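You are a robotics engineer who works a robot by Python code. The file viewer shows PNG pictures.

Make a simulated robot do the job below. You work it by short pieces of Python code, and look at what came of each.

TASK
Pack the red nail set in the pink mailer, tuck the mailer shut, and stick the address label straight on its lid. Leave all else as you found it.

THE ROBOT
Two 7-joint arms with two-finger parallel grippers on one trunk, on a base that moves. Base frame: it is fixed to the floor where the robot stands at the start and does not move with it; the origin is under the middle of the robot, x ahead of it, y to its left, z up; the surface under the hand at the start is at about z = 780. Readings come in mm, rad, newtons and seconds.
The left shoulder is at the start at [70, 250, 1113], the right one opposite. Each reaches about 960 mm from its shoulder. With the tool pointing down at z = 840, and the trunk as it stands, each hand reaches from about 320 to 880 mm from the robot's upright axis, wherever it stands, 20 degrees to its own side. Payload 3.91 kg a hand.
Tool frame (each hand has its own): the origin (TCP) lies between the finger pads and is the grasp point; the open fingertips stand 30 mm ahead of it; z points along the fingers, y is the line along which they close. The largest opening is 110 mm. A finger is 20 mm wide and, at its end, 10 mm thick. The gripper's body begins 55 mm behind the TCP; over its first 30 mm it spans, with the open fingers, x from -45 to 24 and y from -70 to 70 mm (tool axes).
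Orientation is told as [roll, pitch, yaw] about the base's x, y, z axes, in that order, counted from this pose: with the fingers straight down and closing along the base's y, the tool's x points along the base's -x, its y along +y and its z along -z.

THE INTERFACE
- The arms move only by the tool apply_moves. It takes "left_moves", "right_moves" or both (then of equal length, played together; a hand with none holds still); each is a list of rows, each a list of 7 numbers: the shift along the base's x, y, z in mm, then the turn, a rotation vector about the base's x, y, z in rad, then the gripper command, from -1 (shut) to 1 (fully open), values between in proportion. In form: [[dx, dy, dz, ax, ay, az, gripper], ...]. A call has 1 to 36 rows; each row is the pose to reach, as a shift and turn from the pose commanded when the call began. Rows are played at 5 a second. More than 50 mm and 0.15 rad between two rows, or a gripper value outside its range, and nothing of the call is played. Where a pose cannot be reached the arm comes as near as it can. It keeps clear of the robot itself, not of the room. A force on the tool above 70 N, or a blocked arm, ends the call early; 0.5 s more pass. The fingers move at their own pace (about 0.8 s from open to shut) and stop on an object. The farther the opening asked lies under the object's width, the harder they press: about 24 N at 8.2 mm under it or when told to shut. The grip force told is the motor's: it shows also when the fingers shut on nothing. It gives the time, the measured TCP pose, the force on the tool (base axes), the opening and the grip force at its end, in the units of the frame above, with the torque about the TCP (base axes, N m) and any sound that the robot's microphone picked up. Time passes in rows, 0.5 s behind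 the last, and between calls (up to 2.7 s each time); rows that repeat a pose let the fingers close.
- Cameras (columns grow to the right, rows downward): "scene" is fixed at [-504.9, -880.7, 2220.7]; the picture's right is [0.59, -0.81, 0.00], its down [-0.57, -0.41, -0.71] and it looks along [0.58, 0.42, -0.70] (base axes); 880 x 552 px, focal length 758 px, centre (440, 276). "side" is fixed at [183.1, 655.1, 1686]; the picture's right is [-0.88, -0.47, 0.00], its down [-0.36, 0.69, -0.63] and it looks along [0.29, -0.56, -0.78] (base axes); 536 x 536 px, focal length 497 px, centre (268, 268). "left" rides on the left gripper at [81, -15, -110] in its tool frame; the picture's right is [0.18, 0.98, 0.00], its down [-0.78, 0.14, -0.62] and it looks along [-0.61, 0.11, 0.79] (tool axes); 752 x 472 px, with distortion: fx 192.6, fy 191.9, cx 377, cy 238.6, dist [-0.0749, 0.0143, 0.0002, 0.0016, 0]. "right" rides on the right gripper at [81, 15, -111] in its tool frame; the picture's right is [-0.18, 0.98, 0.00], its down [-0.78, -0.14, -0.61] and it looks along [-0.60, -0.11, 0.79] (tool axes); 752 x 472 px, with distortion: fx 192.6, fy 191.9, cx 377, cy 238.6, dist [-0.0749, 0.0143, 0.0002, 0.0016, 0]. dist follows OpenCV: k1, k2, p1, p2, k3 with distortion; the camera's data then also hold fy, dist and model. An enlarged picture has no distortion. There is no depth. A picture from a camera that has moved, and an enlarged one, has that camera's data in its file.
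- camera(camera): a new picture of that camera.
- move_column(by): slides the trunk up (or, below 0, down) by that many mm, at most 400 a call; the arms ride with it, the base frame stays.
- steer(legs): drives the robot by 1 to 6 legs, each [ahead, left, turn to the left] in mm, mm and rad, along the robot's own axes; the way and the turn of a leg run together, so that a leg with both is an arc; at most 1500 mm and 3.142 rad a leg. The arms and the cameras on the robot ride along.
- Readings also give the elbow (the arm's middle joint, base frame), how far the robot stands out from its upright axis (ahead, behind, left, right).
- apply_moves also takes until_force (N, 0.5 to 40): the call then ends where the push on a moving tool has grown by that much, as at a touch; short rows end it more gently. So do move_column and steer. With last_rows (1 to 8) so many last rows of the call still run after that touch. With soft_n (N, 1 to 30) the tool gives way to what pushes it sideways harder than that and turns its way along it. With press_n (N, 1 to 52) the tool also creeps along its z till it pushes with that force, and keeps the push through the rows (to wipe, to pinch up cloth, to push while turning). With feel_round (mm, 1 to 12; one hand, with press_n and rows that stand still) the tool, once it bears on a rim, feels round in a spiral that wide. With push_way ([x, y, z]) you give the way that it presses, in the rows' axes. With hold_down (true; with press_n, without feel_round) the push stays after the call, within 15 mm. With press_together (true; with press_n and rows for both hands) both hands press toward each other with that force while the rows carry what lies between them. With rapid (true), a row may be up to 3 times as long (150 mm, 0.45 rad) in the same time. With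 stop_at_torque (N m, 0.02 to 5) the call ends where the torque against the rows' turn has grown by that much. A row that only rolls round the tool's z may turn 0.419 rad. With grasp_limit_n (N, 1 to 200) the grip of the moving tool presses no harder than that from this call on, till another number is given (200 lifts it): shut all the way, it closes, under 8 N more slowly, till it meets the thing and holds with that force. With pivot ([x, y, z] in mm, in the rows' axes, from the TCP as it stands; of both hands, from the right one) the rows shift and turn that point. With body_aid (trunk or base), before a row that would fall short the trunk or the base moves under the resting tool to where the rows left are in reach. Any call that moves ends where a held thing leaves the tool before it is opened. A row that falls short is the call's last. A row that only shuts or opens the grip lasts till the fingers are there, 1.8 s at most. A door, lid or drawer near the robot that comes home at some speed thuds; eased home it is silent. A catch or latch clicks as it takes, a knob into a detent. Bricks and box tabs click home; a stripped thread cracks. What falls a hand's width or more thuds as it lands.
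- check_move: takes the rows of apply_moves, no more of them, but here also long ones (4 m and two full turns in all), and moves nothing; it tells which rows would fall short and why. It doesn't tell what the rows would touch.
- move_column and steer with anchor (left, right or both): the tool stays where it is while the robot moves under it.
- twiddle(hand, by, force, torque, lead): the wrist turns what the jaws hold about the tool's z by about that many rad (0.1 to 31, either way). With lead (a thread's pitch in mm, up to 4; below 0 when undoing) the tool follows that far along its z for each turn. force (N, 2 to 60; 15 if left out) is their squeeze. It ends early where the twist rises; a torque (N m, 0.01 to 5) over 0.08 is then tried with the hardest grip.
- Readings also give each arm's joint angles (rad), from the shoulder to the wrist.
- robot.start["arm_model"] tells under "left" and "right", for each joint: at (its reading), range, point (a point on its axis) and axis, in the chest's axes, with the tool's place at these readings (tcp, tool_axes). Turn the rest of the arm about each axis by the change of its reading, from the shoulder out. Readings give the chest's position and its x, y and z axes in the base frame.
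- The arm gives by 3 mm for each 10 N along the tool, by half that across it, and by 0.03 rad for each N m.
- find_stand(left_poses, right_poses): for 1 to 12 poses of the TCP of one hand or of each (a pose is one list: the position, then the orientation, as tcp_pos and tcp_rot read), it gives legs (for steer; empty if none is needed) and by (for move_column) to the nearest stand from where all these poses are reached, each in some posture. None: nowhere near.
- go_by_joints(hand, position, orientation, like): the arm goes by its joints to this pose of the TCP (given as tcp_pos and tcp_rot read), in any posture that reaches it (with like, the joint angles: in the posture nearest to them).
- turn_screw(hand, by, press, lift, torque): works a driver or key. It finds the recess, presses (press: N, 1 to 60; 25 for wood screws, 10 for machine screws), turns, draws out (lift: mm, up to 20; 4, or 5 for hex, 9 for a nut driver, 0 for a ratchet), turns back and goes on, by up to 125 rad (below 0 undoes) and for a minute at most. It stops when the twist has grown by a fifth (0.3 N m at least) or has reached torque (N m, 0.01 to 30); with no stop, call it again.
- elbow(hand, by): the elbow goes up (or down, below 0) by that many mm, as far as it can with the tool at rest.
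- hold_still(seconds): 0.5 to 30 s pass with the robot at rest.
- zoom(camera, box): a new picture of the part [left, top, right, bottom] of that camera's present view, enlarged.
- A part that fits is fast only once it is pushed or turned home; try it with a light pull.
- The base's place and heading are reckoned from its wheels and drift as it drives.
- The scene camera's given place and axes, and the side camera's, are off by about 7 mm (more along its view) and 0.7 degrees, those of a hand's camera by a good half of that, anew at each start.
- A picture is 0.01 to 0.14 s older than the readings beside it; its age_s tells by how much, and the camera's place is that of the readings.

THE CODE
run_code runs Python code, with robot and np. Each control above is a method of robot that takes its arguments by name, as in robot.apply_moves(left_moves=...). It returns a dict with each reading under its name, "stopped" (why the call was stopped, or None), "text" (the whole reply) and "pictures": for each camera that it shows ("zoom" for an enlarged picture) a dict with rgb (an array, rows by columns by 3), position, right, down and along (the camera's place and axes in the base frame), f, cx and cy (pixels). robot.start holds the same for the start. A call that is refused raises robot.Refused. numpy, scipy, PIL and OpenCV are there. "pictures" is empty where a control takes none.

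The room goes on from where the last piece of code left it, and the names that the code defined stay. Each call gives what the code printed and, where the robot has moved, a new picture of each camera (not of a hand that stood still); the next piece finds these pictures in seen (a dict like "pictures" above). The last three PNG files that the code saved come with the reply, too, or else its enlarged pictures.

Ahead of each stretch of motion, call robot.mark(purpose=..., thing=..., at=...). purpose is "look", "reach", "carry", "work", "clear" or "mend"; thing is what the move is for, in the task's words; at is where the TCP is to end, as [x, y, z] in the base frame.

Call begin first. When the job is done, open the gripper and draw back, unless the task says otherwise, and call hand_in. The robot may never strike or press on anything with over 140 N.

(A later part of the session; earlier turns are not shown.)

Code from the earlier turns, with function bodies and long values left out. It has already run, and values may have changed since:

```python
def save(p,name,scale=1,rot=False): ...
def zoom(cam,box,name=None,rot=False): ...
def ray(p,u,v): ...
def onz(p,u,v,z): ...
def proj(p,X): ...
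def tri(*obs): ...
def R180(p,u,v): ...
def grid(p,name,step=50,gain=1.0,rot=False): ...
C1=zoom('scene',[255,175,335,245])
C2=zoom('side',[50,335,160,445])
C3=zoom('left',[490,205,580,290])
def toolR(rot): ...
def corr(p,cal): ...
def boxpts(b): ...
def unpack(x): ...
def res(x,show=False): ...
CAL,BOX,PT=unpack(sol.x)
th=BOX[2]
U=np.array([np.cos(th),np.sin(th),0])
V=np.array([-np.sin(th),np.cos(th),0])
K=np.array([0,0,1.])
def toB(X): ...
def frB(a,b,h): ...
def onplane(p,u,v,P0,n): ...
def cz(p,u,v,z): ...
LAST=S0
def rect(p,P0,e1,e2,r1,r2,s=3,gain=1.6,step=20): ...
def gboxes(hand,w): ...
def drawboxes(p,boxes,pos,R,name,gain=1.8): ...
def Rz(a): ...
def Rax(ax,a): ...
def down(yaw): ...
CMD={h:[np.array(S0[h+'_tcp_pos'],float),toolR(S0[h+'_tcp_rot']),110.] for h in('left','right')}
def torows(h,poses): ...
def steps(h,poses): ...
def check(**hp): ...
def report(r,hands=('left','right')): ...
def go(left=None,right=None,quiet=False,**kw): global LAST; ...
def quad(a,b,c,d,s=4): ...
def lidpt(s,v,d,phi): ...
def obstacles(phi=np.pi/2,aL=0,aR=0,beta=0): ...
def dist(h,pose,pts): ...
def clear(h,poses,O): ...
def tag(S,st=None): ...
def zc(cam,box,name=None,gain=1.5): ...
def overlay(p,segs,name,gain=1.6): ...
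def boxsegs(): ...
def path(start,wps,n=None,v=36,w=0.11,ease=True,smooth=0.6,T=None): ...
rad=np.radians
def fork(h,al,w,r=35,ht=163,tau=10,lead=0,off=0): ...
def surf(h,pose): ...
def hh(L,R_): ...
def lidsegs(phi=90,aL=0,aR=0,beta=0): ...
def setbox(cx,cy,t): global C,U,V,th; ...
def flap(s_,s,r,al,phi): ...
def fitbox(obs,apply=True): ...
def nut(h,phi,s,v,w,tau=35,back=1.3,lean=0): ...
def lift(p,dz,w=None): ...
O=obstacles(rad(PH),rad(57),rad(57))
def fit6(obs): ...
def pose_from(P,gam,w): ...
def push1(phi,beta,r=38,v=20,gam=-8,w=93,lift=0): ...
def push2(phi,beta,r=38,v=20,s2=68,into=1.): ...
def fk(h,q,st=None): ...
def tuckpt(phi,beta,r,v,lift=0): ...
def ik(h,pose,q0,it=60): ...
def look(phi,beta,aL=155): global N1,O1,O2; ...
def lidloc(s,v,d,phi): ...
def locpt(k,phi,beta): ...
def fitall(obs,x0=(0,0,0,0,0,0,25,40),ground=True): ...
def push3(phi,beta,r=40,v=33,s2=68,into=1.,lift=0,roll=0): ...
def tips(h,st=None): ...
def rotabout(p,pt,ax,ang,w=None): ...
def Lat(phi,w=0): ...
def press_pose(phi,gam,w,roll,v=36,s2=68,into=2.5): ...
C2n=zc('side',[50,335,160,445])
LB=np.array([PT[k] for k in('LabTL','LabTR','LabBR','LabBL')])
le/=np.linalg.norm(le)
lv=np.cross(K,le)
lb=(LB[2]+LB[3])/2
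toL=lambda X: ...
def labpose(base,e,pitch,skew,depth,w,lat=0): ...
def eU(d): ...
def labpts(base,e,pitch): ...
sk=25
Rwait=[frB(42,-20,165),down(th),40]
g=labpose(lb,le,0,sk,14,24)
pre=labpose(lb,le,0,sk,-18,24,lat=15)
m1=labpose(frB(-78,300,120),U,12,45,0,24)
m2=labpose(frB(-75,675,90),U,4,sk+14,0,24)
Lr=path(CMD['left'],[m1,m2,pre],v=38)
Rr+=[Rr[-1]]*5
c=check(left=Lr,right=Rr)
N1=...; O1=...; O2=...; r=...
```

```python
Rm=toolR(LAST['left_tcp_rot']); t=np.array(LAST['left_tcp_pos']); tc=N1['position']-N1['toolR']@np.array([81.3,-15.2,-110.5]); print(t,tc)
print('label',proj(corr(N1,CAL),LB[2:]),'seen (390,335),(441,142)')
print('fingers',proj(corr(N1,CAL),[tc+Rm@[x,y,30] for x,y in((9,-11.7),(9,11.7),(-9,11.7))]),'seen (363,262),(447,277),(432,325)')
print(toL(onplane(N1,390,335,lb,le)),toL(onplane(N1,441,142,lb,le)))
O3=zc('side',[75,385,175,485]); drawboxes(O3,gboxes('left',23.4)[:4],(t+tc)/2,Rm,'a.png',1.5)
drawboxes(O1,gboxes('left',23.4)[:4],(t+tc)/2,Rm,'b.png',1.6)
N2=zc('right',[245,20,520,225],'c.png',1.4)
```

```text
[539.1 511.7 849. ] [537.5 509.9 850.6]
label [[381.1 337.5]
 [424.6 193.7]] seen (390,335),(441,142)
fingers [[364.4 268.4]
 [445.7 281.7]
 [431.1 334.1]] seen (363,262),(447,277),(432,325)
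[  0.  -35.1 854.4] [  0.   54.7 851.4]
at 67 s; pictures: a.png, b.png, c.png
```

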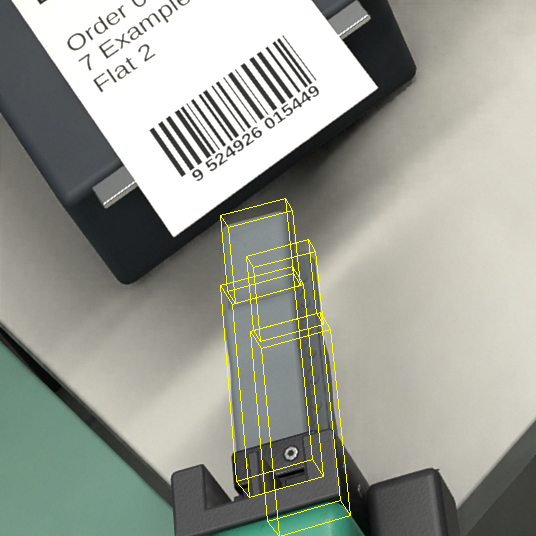

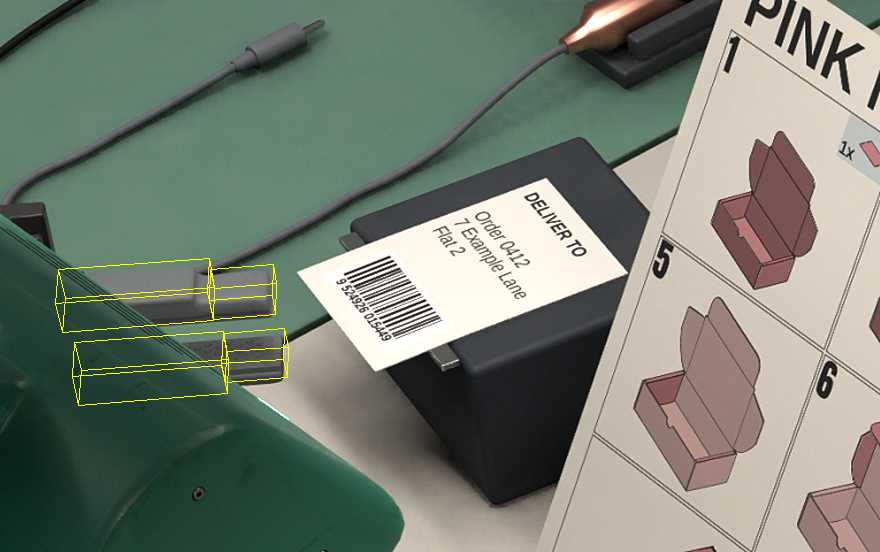

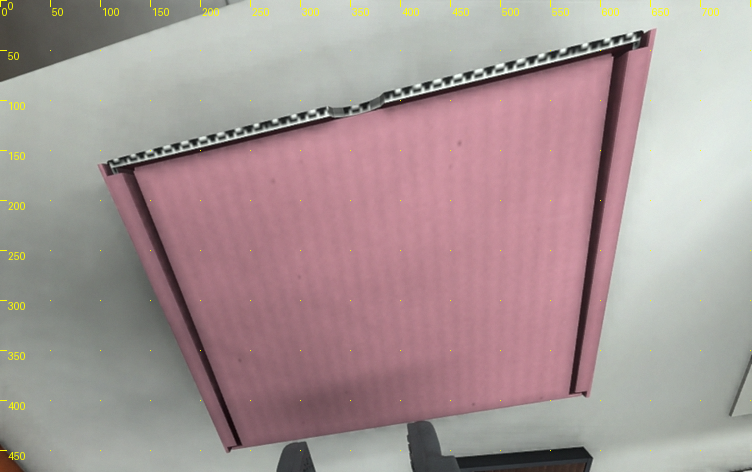

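```python
lb2=lb+2.2*K
g=labpose(lb2,le,0,sk,15.5,18)
robot.mark(purpose='reach',thing='address label',at=g[0].tolist())
r=go(left=path(CMD['left'],[g],n=4)+[g,[g[0],g[1],0]])
O3=zc('side',[50,335,170,455],'a.png',1.2)
if not r['stopped']:
    robot.mark(purpose='carry',thing='address label',at=labpose(frB(-57,-20,82),U,10,sk,14,0)[0].tolist())
    r=go(left=[labpose(lb2-d*le+u*K,le,0,sk,15.5,0) for d,u in((2,1),(6,3),(12,7),(19,13),(25,21),(29,30))],until_force=15)
    O1=zc('scene',[235,160,335,245],'b.png',1.5); N1=zc('left',[290,60,490,270],'c.png',1.6)
```

```text
t 68.4 stopped: None {}
  left [566.6, 486.6, 854.6] B [-49.2 813.3  74.6] [1.574, 0.006, -2.363] F [-0.4, 1.6, 4.2] M [-0.23, -0.21, -0.02] w 0.2 22.9 elbow [64.9, 584.3, 890.1] q [-0.122, 0.976, 0.087, 1.557, -0.536, 0.853, -0.087]
t 70.8 stopped: None {}
  left [537.5, 496.8, 882.6] B [-79.7 818.  102.6] [1.567, 0.006, -2.369] F [0.4, 0.3, 0.0] M [0.03, 0.02, 0.01] w 0.2 23.3 elbow [36.6, 593.6, 911.2] q [-0.271, 1.025, 0.225, 1.641, -0.501, 0.855, -0.056]
at 71 s; pictures: scene, left, side, a.png, b.png, c.png
```

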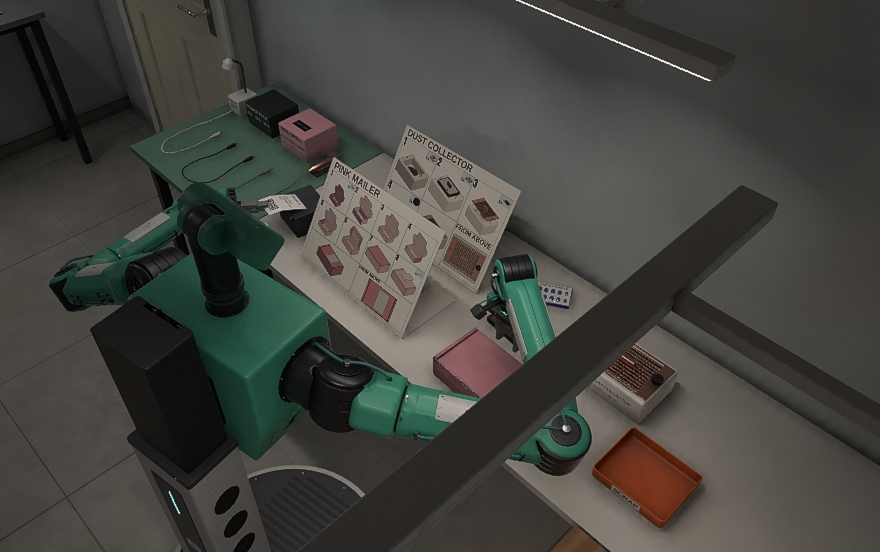

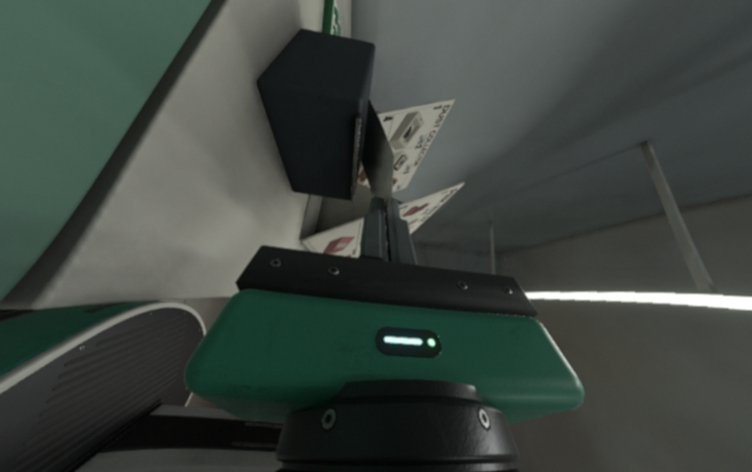

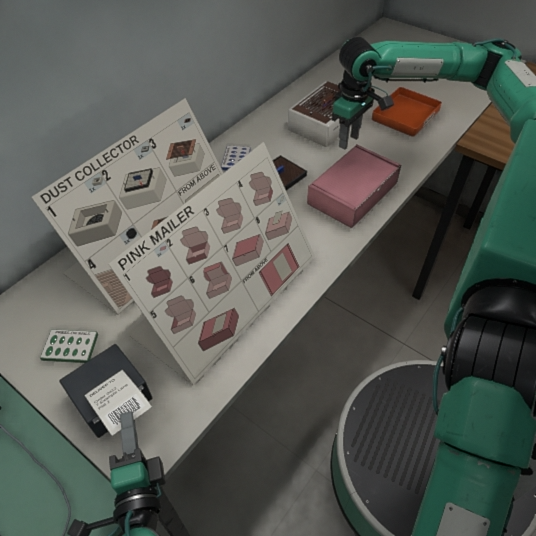

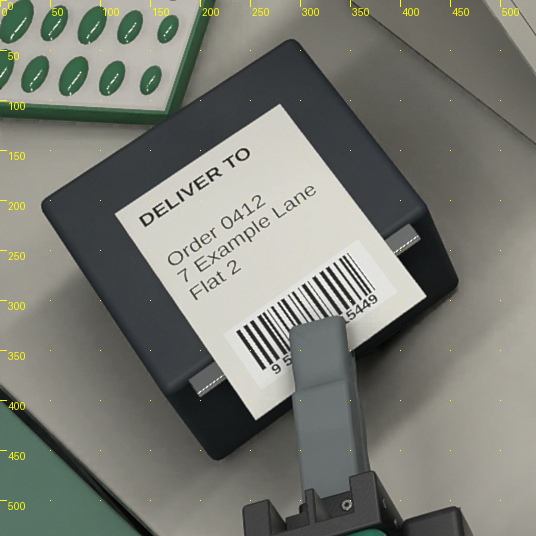

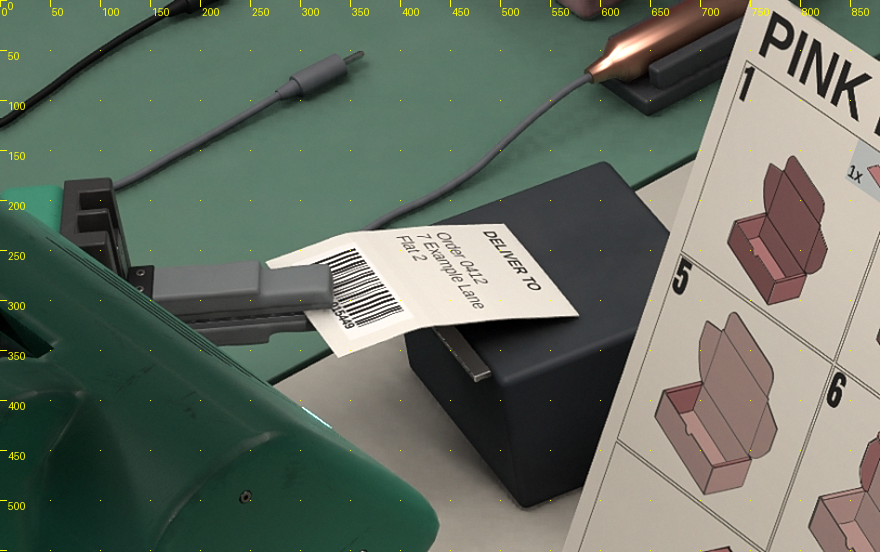

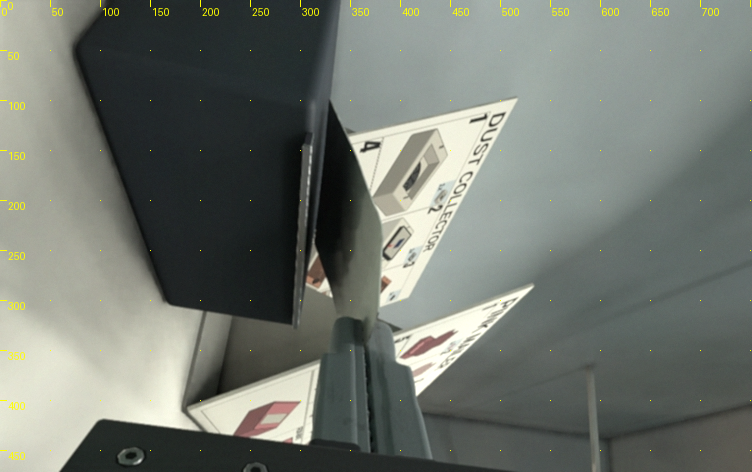

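```python
O3=zc('side',[70,350,160,440],'a.png',1.2); O4=zc('scene',[255,180,320,225],'b.png',1.3)
print([toL(onplane(O1,u,v,lb+s*38*lv,lv)) for u,v,s in((265,261,1),(355,232,1),(503,224,1),(338,358,-1),(429,326,-1),(579,317,-1))])
```

```text
[array([-29.6,  38. , 879.7]), array([ 12.4,  38. , 877.5]), array([ 80. ,  38. , 852.9]), array([-30. , -38. , 878.3]), array([ 11.9, -38. , 877. ]), array([ 79.6, -38. , 851.8])]
at 71 s; pictures: a.png, b.png
```

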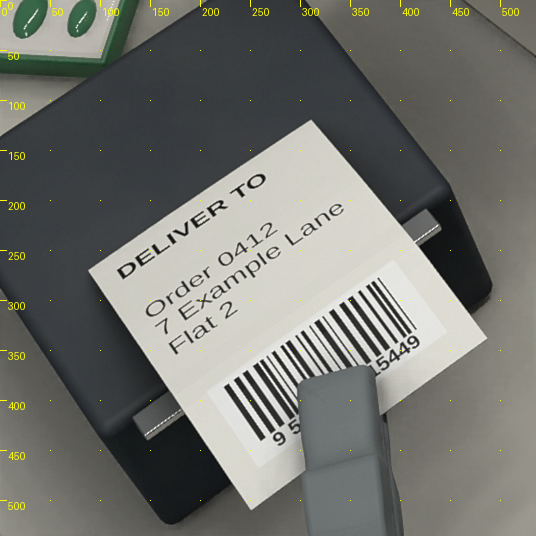

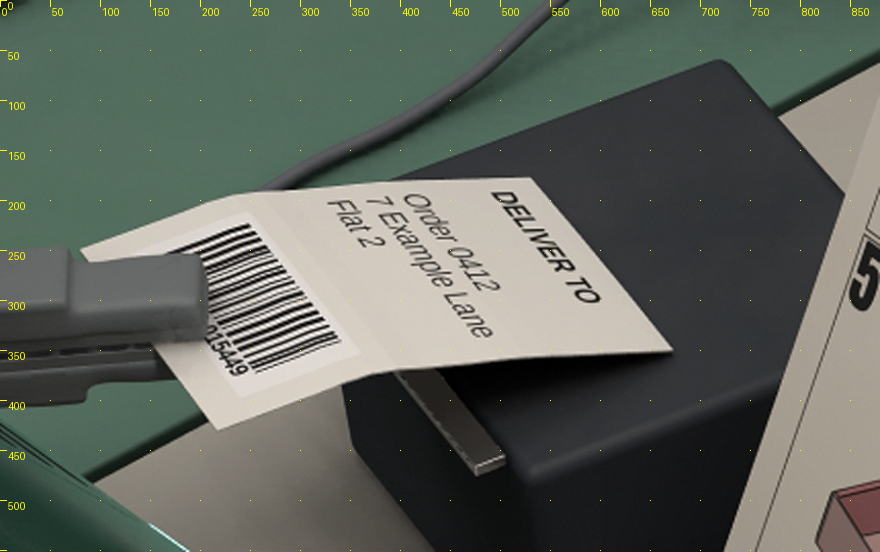

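```python
DP=15.5
bw=[(lb2-38*le+85*K,le,0),(frB(-80,720,178),eU(-45),0),(frB(-72,330,178),eU(-55),0),(frB(-60,95,152),eU(-18),0)]
Lr=path(CMD['left'],[labpose(b,e,p,sk,DP,0) for b,e,p in bw],v=36)
g0=labpose(np.zeros(3),le,0,sk,DP,0)
def lab_in(pose,droop):
    l=lv; a=[0*le,38*le,38*le+76*(np.cos(rad(droop))*le-np.sin(rad(droop))*K)]
    P=np.vstack([quad(x+38*l,x-38*l,y-38*l,y+38*l,10) for x,y in zip(a,a[1:])])
    return pose[0]+((P-g0[0])@g0[1])@pose[1].T
from scipy.spatial import cKDTree
kd=cKDTree(O['card'])
dm=[min(kd.query(lab_in(p,d))[0].min() for p in Lr) for d in(20,45,80)]
c=check(left=Lr+[labpose(frB(-57,-20,110),U,0,sk,DP,0),labpose(frB(-57,-20,80),U,5,sk,DP,0),labpose(frB(-100,-10,80),U,5,sk,DP,0)])
print(dm,steps('left',Lr),clear('left',Lr,{'card':O['card']}),hh(Lr,[CMD['right']]*len(Lr)),c)
if 'every row' in c and min(dm)>18:
    r=go(left=Lr)
    O1=zc('scene',[385,275,505,385],'a.png',1.5); O3=zc('side',[290,120,420,260],'b.png',1.3); N2=zc('right',[380,0,752,250],'c.png',1.2)
```

```text
[np.float64(4.648234647674457), np.float64(3.315739489413861), np.float64(4.411804342338292)] (29, np.float64(40.5), 0.108) {'card': (8.1, 7, 18)} (105.2, 28) every row is in reach
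at 71 s; pictures: scene, side
```

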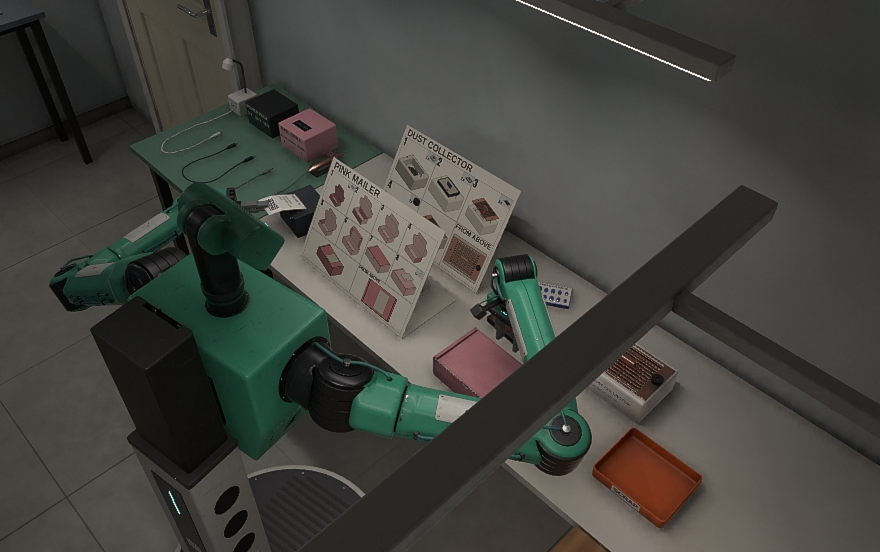

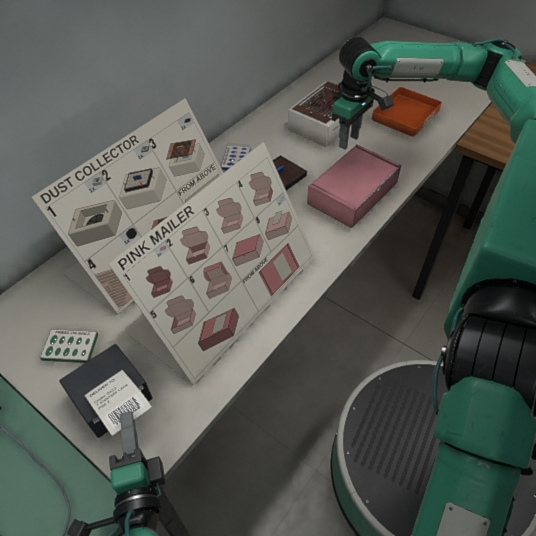

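```python
bw=[(lb2-45*le+85*K,le,0),(frB(-100,735,205),eU(-45),0),(frB(-92,330,205),eU(-52),0),(frB(-62,85,156),eU(-14),0)]
Lr=path(CMD['left'],[labpose(b,e,p,sk,DP,0) for b,e,p in bw],v=36)
dm=[min(kd.query(lab_in(p,d))[0].min() for p in Lr) for d in(20,45,80)]
c=check(left=Lr+[labpose(frB(-57,-20,110),U,0,sk,DP,0),labpose(frB(-57,-20,80),U,5,sk,DP,0),labpose(frB(-100,-10,80),U,5,sk,DP,0)])
cl=clear('left',Lr,{'card':O['card']})
print(dm,steps('left',Lr),cl,hh(Lr,[CMD['right']]*len(Lr)),c)
if 'every row' in c and min(dm)>20 and cl['card'][0]>25:
    r=go(left=Lr)
    O1=zc('scene',[385,275,505,385],'a.png',1.5); O3=zc('side',[290,120,420,260],'b.png',1.3); N2=zc('right',[380,0,752,250],'c.png',1.2)
```

```text
[np.float64(28.796057444400954), np.float64(19.001122484666446), np.float64(25.627157131896382)] (30, np.float64(40.5), 0.107) {'card': (43.0, 7, 19)} (99.8, 29) every row is in reach
at 71 s; pictures: scene, side
```

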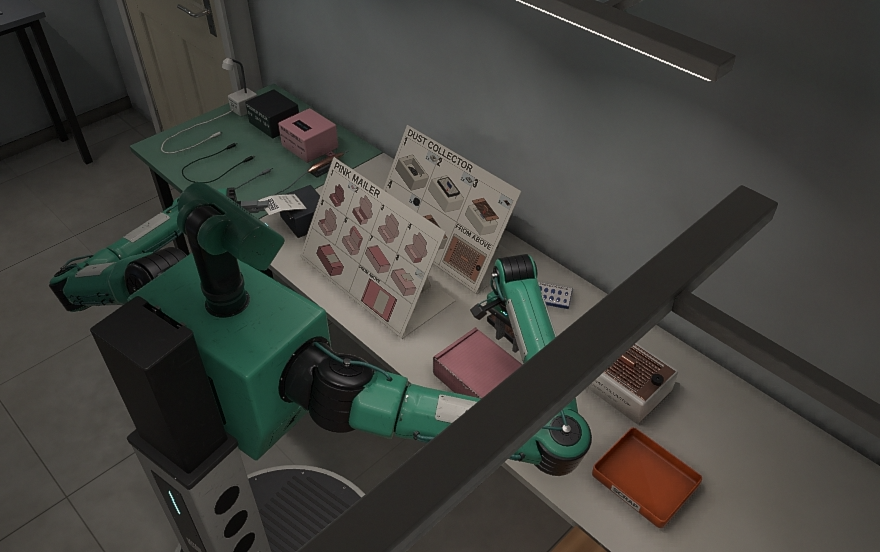

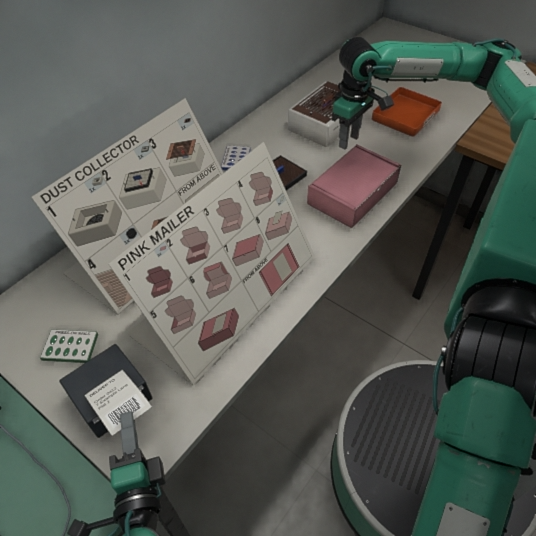

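```python
bw=[(lb2-48*le+88*K,le,0),(frB(-110,738,212),eU(-47),0),(frB(-97,330,212),eU(-54),0),(frB(-62,85,156),eU(-14),0)]
Lr=path(CMD['left'],[labpose(b,e,p,sk,DP,0) for b,e,p in bw],v=36)
dm=[min(kd.query(lab_in(p,d))[0].min() for p in Lr) for d in(20,45,80)]
c=check(left=Lr+[labpose(frB(-57,-20,110),U,0,sk,DP,0),labpose(frB(-57,-20,80),U,5,sk,DP,0),labpose(frB(-100,-10,80),U,5,sk,DP,0)])
cl=clear('left',Lr,{'card':O['card']})
print(dm,steps('left',Lr),cl,c)
if 'every row' in c and min(dm)>18 and cl['card'][0]>25:
    r=go(left=Lr)
    O1=zc('scene',[385,275,505,385],'a.png',1.5); O3=zc('side',[290,120,420,260],'b.png',1.3); N2=zc('right',[380,0,752,250],'c.png',1.2)
```

```text
[np.float64(35.36237669331964), np.float64(26.988371992541598), np.float64(31.532760953835705)] (31, np.float64(40.0), 0.109) {'card': (45.9, 7, 20)} every row is in reach
t 80.6 stopped: None {}
  left [412.4, -210.6, 935.6] B [-72.   99.6 155.6] [1.564, 0.003, -2.444] F [0.6, -0.1, 0.1] M [-0.04, -0.03, -0.02] w 0.2 22.8 elbow [445.3, 271.3, 972.6] q [1.225, 0.099, -1.833, 2.098, -0.471, -1.187, 0.068]
at 81 s; pictures: scene, left, side, a.png, b.png, c.png
```

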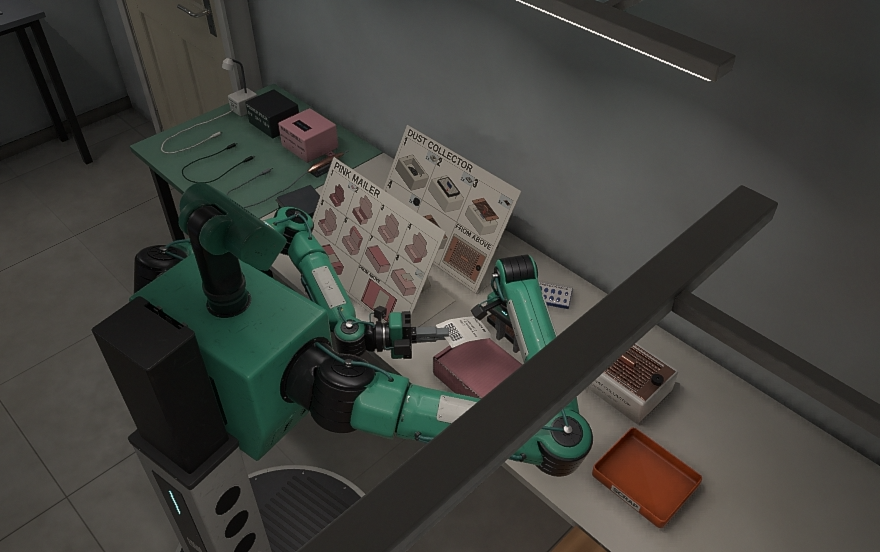

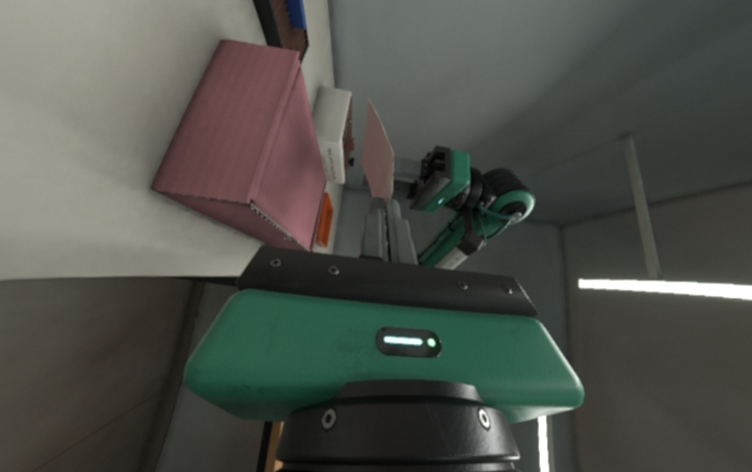

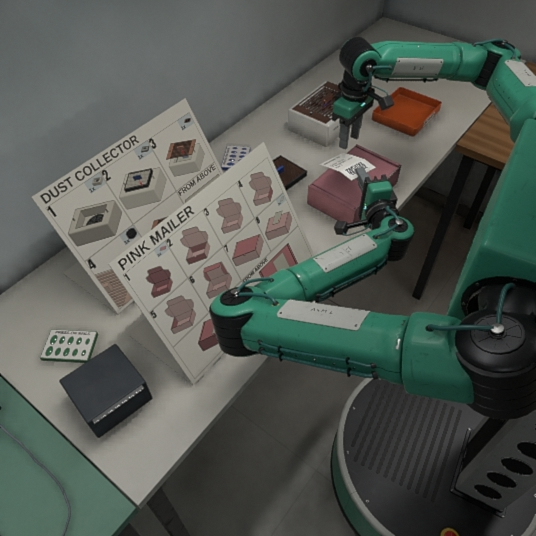

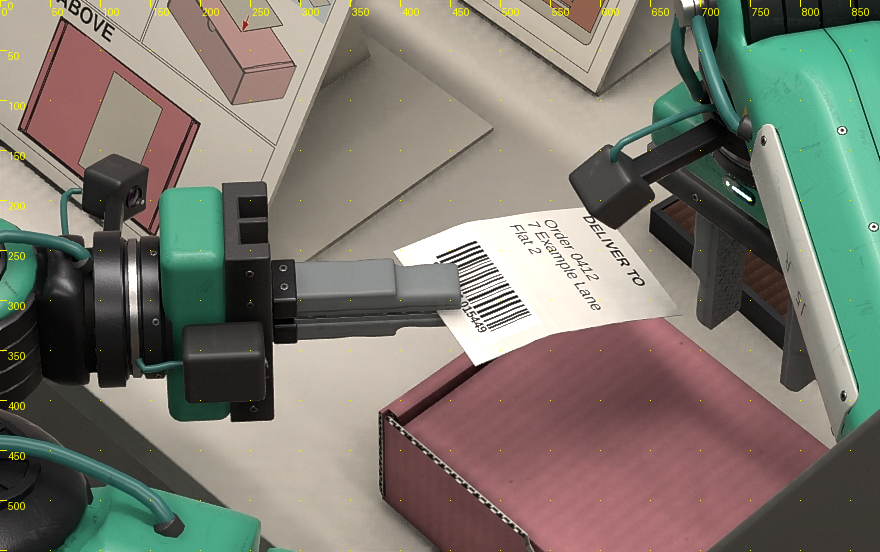

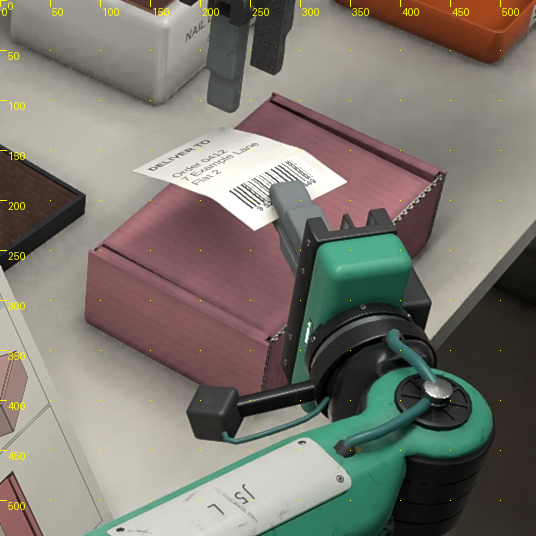

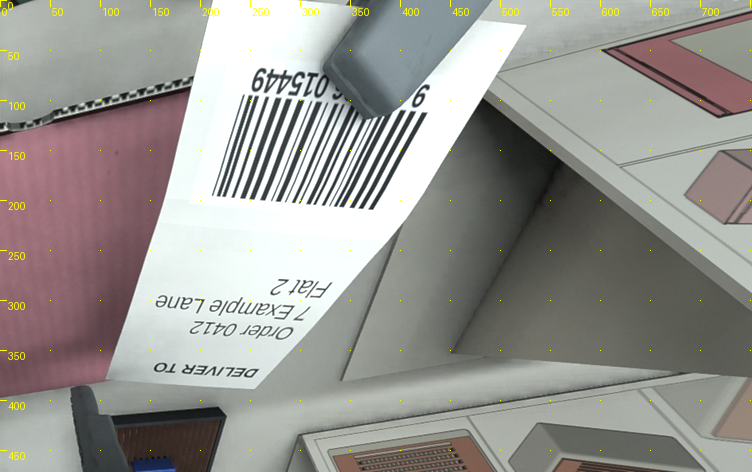

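```python
N4=zc('right',[245,20,520,225])
fitbox([('FLt',N4,657,29),('FRt',N4,97,165),('BRt',N4,227,453),('BLt',N4,589,398),('FLt',O2,269,380),('FLb',O2,255,462),('FRt',O2,476,178),('BLb',O2,53,352),('BLt',O2,59,270),('BRt',O2,274,85),('FLt',O1,379,411),('FLb',O1,381,497)],apply=False)
print([toB(cz(N4,u,v,843)) for u,v in((657,29),(97,165),(227,453),(589,398))])
print([toB(cz(O2,u,v,843)) for u,v in((269,380),(476,178),(274,85),(59,270))])
T3=lambda *o:tri(*[(corr(p,CAL),u,v) for p,u,v in o])
Lc={'BL':T3((O1,394,251),(O3,255,231),(N2,527,25)),'BR':T3((O1,476,365),(O3,347,181)),'TR':T3((O1,682,315),(O3,229,128),(N2,106,379)),'TL':T3((O3,132,171),(N2,255,389))}
e=eU(-14); l=np.cross(K,e); b0=frB(-62,85,156)
for k,(X,err) in Lc.items(): print(k,toB(X),np.array([(X-b0)@e,(X-b0)@l,(X-b0)@K]),err)
print('bar edge',[np.array([(X-b0)@e,(X-b0)@l]) for X in [cz(N2,u,v,936) for u,v in((213,195),(374,209),(207,0),(160,226),(527,25),(402,226))]])
```

```text
box [464.327, -322.647, -0.195] res [1.2 1.7 1.6 3.1 0.6 1.2 0.8 1.8 1.7 0.8 1.9 1.1]
shift [-0.3 -0.9  0. ] -0.0093
[array([-68.3, 107.4,  63. ]), array([ -71.3, -110.9,   63. ]), array([  68.8, -112.2,   63. ]), array([ 72.1, 105. ,  63. ])]
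[array([-69.3, 109.6,  63. ]), array([ -71.7, -109. ,   63. ]), array([  68.8, -110. ,   63. ]), array([ 71.4, 108.8,  63. ])]
BL [-51.9 118.9 152.8] [ 1.6 35.4 -3.2] [0.7 0.2 0.7]
BR [-70.9  45.7 153.1] [  0.8 -40.3  -2.9] [0.5 0.5]
TR [ 32.3  17.6 128.3] [107.8 -42.6 -27.7] [0.5 2.2 1.7]
TL [ 54.4  91.4 126.5] [111.4  34.4 -29.5] [0.2 0.2]
bar edge [array([ 38. , -29.1]), array([38.3, 19.7]), array([  4. , -43.9]), array([ 46.2, -42.3]), array([ 3.1, 31.6]), array([41.8, 31. ])]
at 81 s; pictures: 212_zoom.png
```

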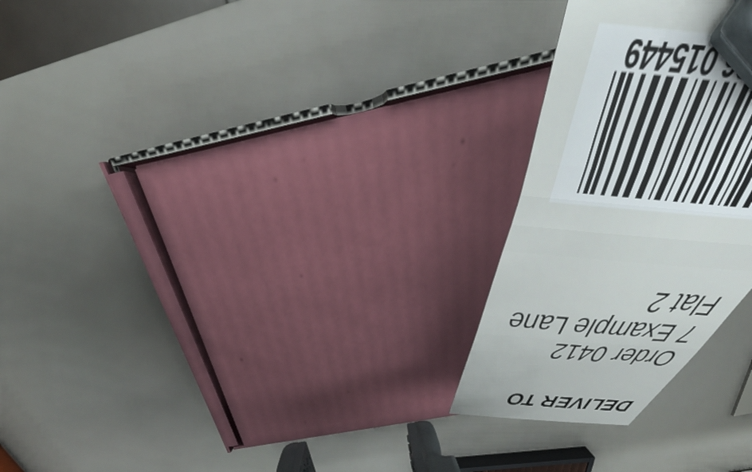

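```python
setbox(464.35,-322.5,-0.196)
def Lplace(h,a=-52.5,v=-18,w=0,yaw=0.9): return labpose(frB(a-1.2,v+2.5,h+3),eU(yaw),0,sk,DP,w)
Lr=path(CMD['left'],[labpose(frB(-56,25,122),eU(-4),0,sk,DP,0),Lplace(104),Lplace(96)],v=24)
print(steps('left',Lr),hh(Lr,[CMD['right']]*len(Lr)),min(dist('right',CMD['right'],lab_in(p,20))[0] for p in Lr))
robot.mark(purpose='carry',thing='address label',at=Lplace(81)[0].tolist())
r=go(left=Lr); print(toB(CMD['left'][0]))
N2=zc('right',[245,20,520,225],'a.png',1.2); O3=zc('side',[300,130,410,240],'b.png',1.2); O1=zc('scene',[425,320,535,405],'c.png',1.4)
```

```text
(7, np.float64(23.1), 0.053) (67.9, 4) 10.3
t 82.4 stopped: None {}
  left [397.7, -312.8, 878.7] B [-67.3  -3.5  98.7] [1.569, 0.003, -2.195] F [0.0, 0.2, 0.5] M [-0.01, -0.03, 0.02] w 0.2 23.6 elbow [399.1, 135.5, 910.9] q [1.04, -0.244, -1.868, 1.717, -0.543, -1.431, 0.058]
[-65.6  -3.   99. ]
at 82 s; pictures: scene, left, side, a.png, b.png, c.png
```

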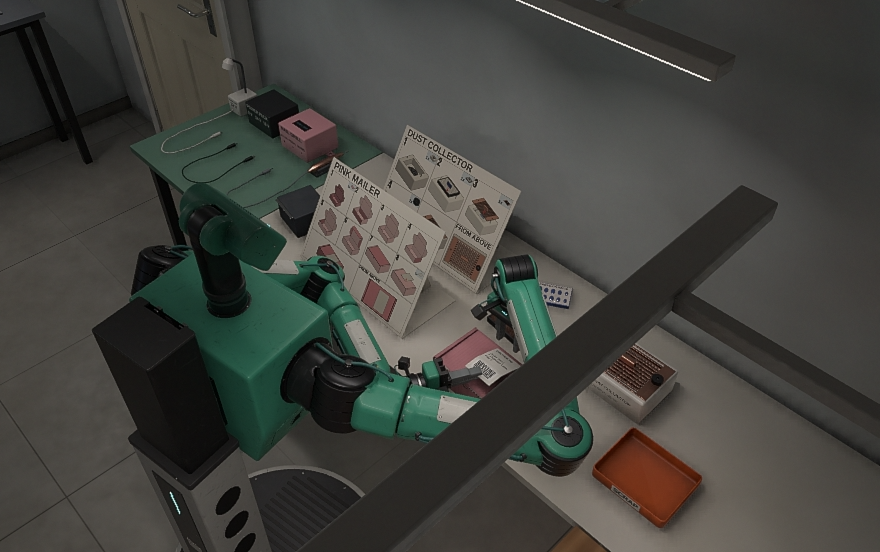

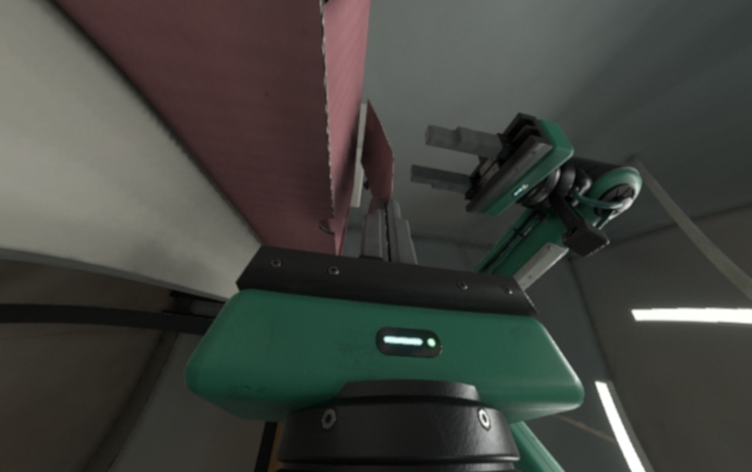

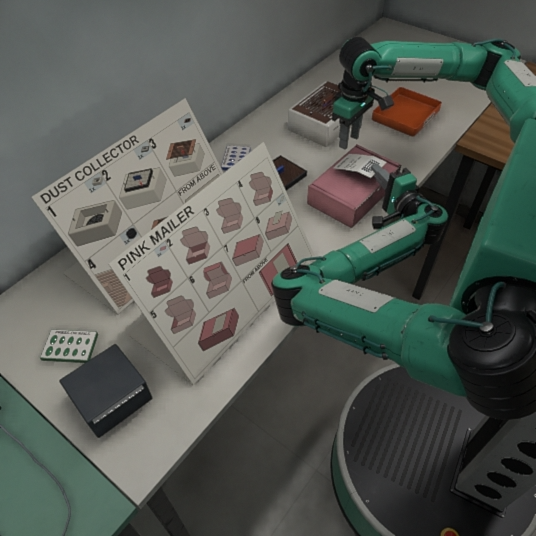

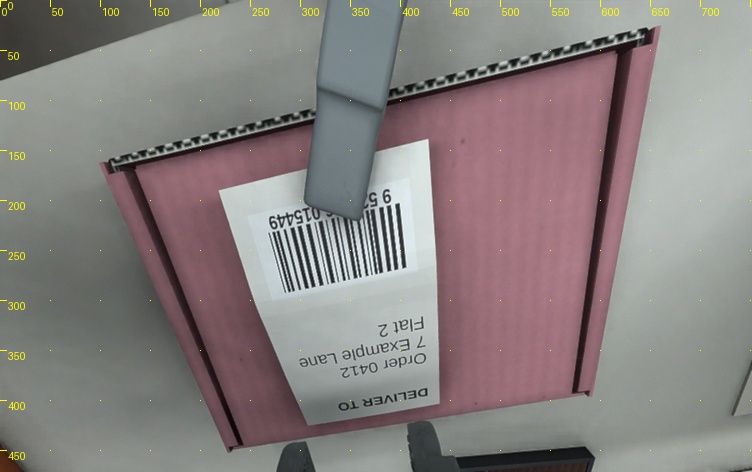

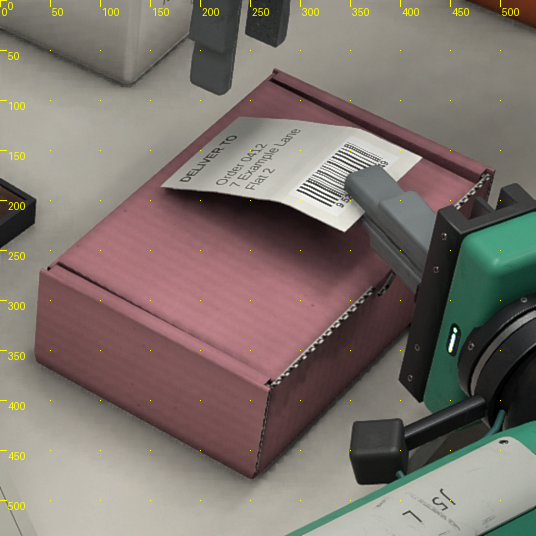

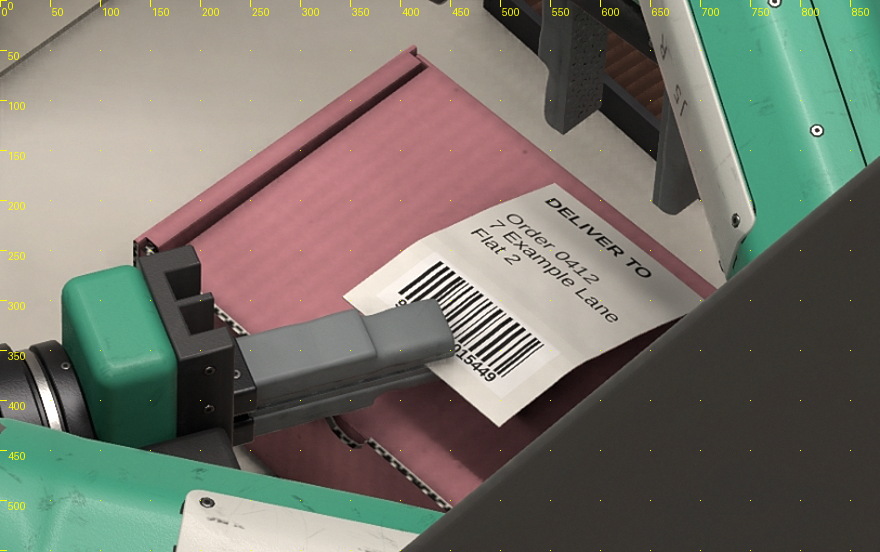

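```python
Lc={'BL':T3((O1,343,297),(O3,344,231),(N2,429,139)),'BR':T3((O1,499,427),(O3,422,157),(N2,219,190)),'TR':T3((O3,240,117),(N2,308,425)),'TL':T3((O1,555,183),(O3,161,185),(N2,440,404))}
for k,(X,err) in Lc.items(): print(k,toB(X),err)
def ang(p,a,b,z):
    d=toB(cz(p,*a,z))-toB(cz(p,*b,z)); return round(float(np.degrees(np.arctan2(-d[0],d[1]))),2)
print('right cam: label',ang(N2,(429,139),(219,190),876),ang(N2,(440,404),(308,425),850),'box',ang(N2,(661,25),(100,163),843),ang(N2,(592,397),(228,453),843))
print('side cam: label',ang(O3,(344,231),(422,157),876),ang(O3,(161,185),(240,117),850),'box',ang(O3,(268,388),(495,170),843),ang(O3,(39,271),(276,68),843))
```

```text
BL [-52.1  21.4  96.3] [0.6 0.4 0.3]
BR [-51.6 -54.6  95.6] [0.6 0.4 0.2]
TR [ 57.8 -54.2  68.2] [0.1 0.1]
TL [56.7 22.3 70.1] [0.5 0.1 0.4]
right cam: label 0.43 -0.08 box -0.09 -0.14
side cam: label 0.1 -0.25 box -0.38 -0.19
at 82 s; pictures: none, as the robot has not moved
```

```python
LP=lambda h,w=0:Lplace(h,a=-53,v=-19,w=w,yaw=0.4)
Rp=down(th)
def RP(a,h,w=40,v=-18): return [frB(a,v,h+30),Rp,w]
Lr=[LP(h) for h in(94,91,87,84,82,81,81)]; Rr=path(CMD['right'],[RP(43,73)],n=7)
print(hh(Lr,Rr),hh([LP(81)],[RP(43,63)]),clear('left',[LP(81),LP(81,6)],{'w':obstacles()['walls']}))
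robot.mark(purpose='work',thing='address label',at=RP(43,63.5)[0].tolist())
Rr+= [RP(43,68),RP(43,64.5)]; Lr+=[Lr[-1]]*2
r=go(left=Lr,right=Rr)
if not r['stopped']:
    r=go(right=[CMD['right']]*3,press_n=9,hold_down=True); report(r,['left'])
N2=zc('right',[200,0,560,260],'a.png',1.2); O3=zc('side',[300,130,410,240],'b.png',1.2); N1=zc('left',[290,70,470,265],'c.png',1.6)
```

```text
(67.3, 6) (67.2, 0) {'w': (3.0, 3, 1)}
t 84.4 stopped: None {}
  left [397.8, -311.1, 864.0] B [-67.5  -1.8  84. ] [1.566, 0.003, -2.196] F [1.9, 0.8, -0.7] M [-0.08, 0.06, 0.0] w 0.2 23.3 elbow [394.9, 138.7, 907.5] q [1.021, -0.241, -1.887, 1.695, -0.564, -1.421, 0.08]
  right [504.0, -349.6, 877.3] B [ 44.2 -18.9  97.3] [-0.007, 0.006, -0.195] F [-2.8, -2.3, 5.4] M [0.05, 0.0, -0.02] w 40.5 0.1 elbow [236.2, -605.2, 1040.0] q [1.14, 1.14, -1.169, 2.018, -1.73, 1.66, -2.11]
t 85.2 stopped: None {}
  right [504.0, -349.8, 877.0] B [ 44.2 -19.1  97. ] [-0.002, 0.005, -0.193] F [-1.9, -0.2, 10.1] M [0.11, -0.03, 0.02] w 40.7 0.1 elbow [241.5, -605.9, 1044.1] q [1.136, 1.143, -1.168, 2.018, -1.73, 1.653, -2.115]
t 85.2 stopped: None {}
  left [397.9, -311.1, 864.0] B [-67.4  -1.8  84. ] [1.568, 0.0, -2.196] F [1.7, -0.6, -1.7] M [-0.05, 0.08, 0.0] w 0.2 22.7 elbow [394.4, 139.4, 904.5] q [1.021, -0.241, -1.885, 1.693, -0.564, -1.419, 0.082]
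at 85 s; pictures: scene, right, left, side, a.png, b.png, c.png
```

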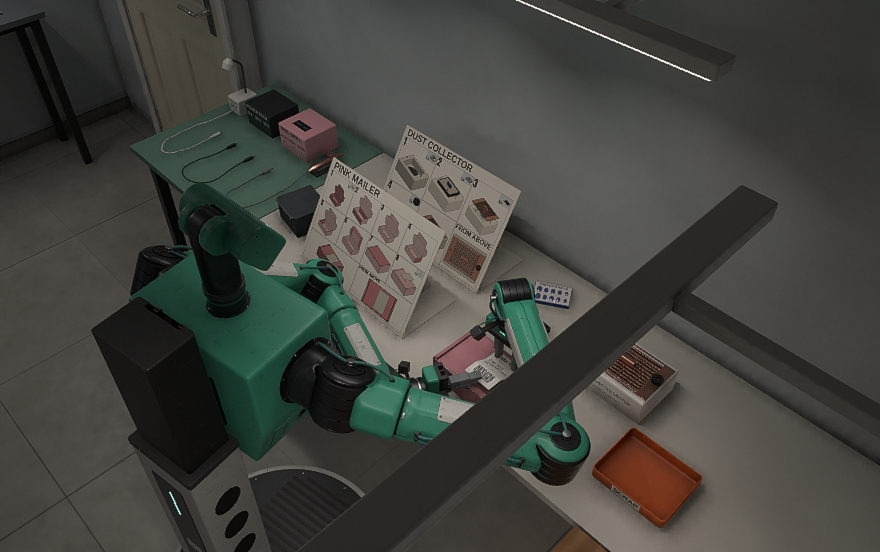

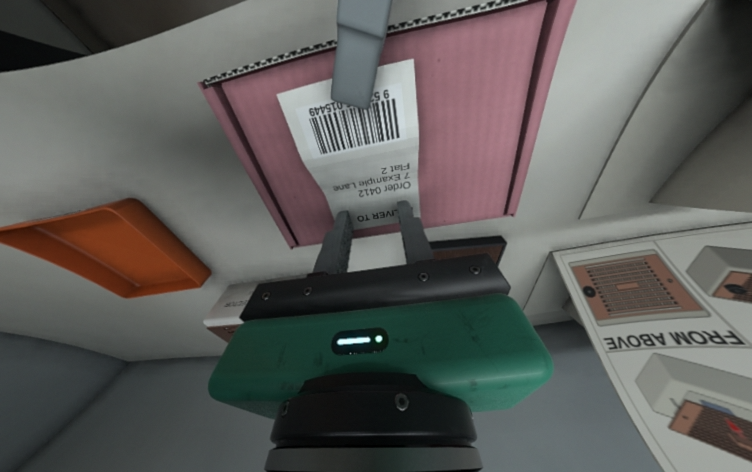

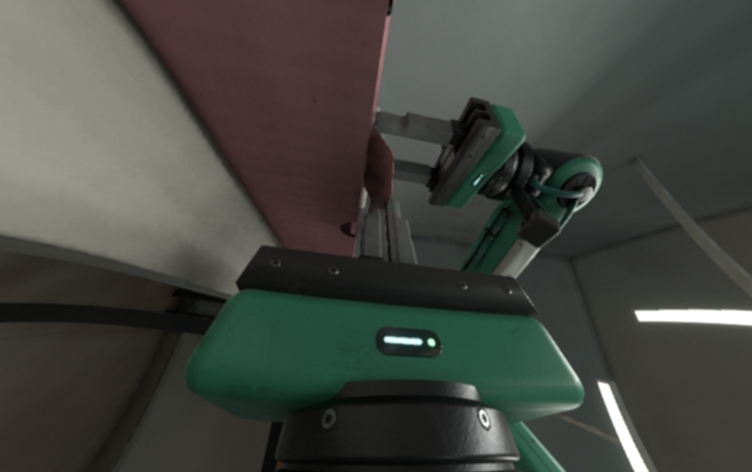

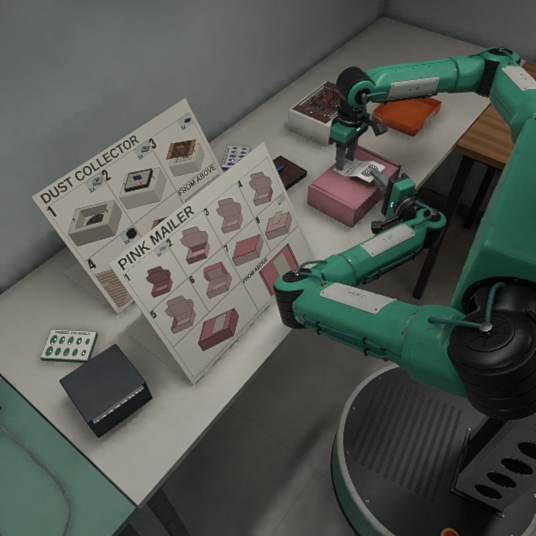

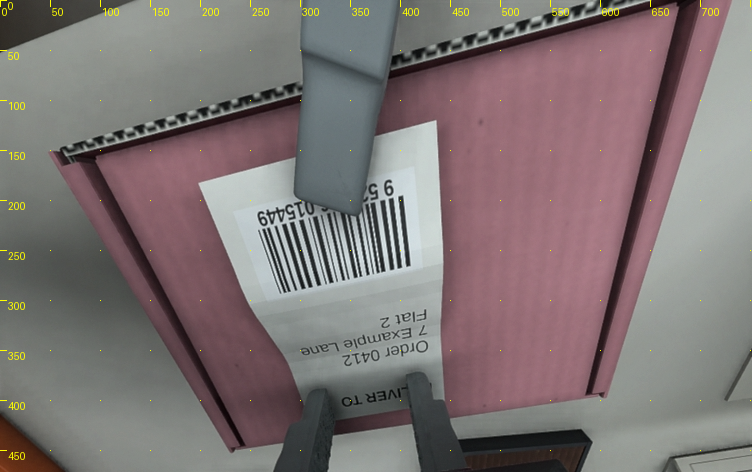

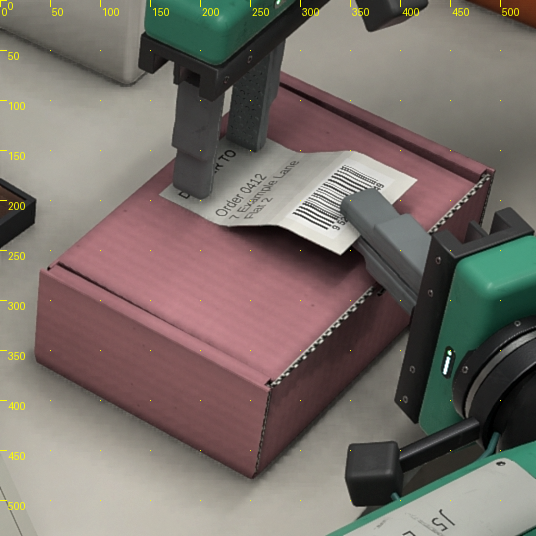

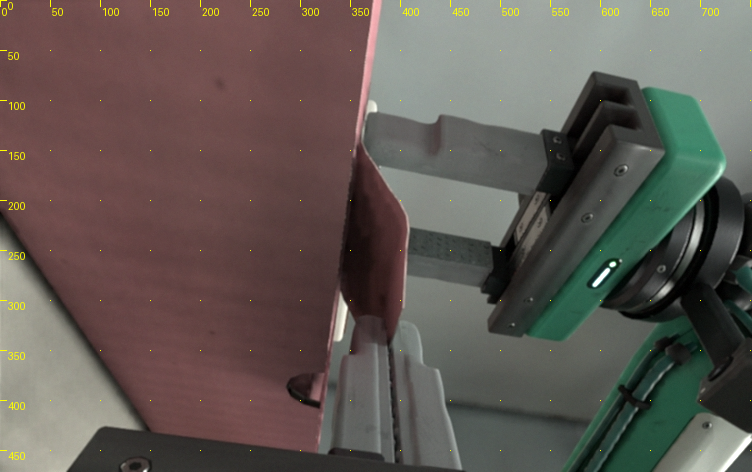

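```python
Lb=CMD['left']; dz=-Lb[1][:,2]
Lr=[[Lb[0]+dz*d+u*K+s*V,Lb[1],w] for d,u,s,w in((0,2.5,0,7),(4,3.5,0,7),(13,4,0,7),(25,4,2,7),(38,6,12,14),(44,12,36,25),(44,20,66,35),(40,26,90,40),(38,28,100,40))]
c=check(left=Lr); print(c,hh(Lr,[CMD['right']]*len(Lr)),hh([Lr[-1]],[RP(-42,63)]))
if 'every row' in c:
    robot.mark(purpose='clear',thing='address label',at=Lr[-1][0].tolist())
    r=go(left=Lr); report(r,['right'])
    N2=zc('right',[200,0,560,260],'a.png',1.2); O3=zc('side',[300,130,410,240],'b.png',1.2); N1=zc('left',[250,70,470,265],'c.png',1.6)
```

```text
every row is in reach (68.2, 0) (54.3, 0)
t 87.4 stopped: None {}
  left [385.3, -193.3, 892.6] B [-102.7  111.3  112.6] [1.568, 0.0, -2.204] F [-0.1, -0.5, -0.3] M [0.04, 0.02, -0.02] w 39.5 0.1 elbow [423.5, 233.8, 921.5] q [1.089, 0.014, -1.915, 2.075, -0.588, -1.529, 0.044]
t 87.4 stopped: None {}
  right [504.0, -349.9, 876.9] B [ 44.2 -19.2  96.9] [-0.002, 0.003, -0.195] F [-0.3, 0.2, 9.1] M [0.12, -0.08, 0.0] w 40.7 0.2 elbow [238.6, -606.0, 1042.2] q [1.136, 1.145, -1.168, 2.018, -1.73, 1.651, -2.115]
at 87 s; pictures: scene, left, side, a.png, b.png, c.png
```

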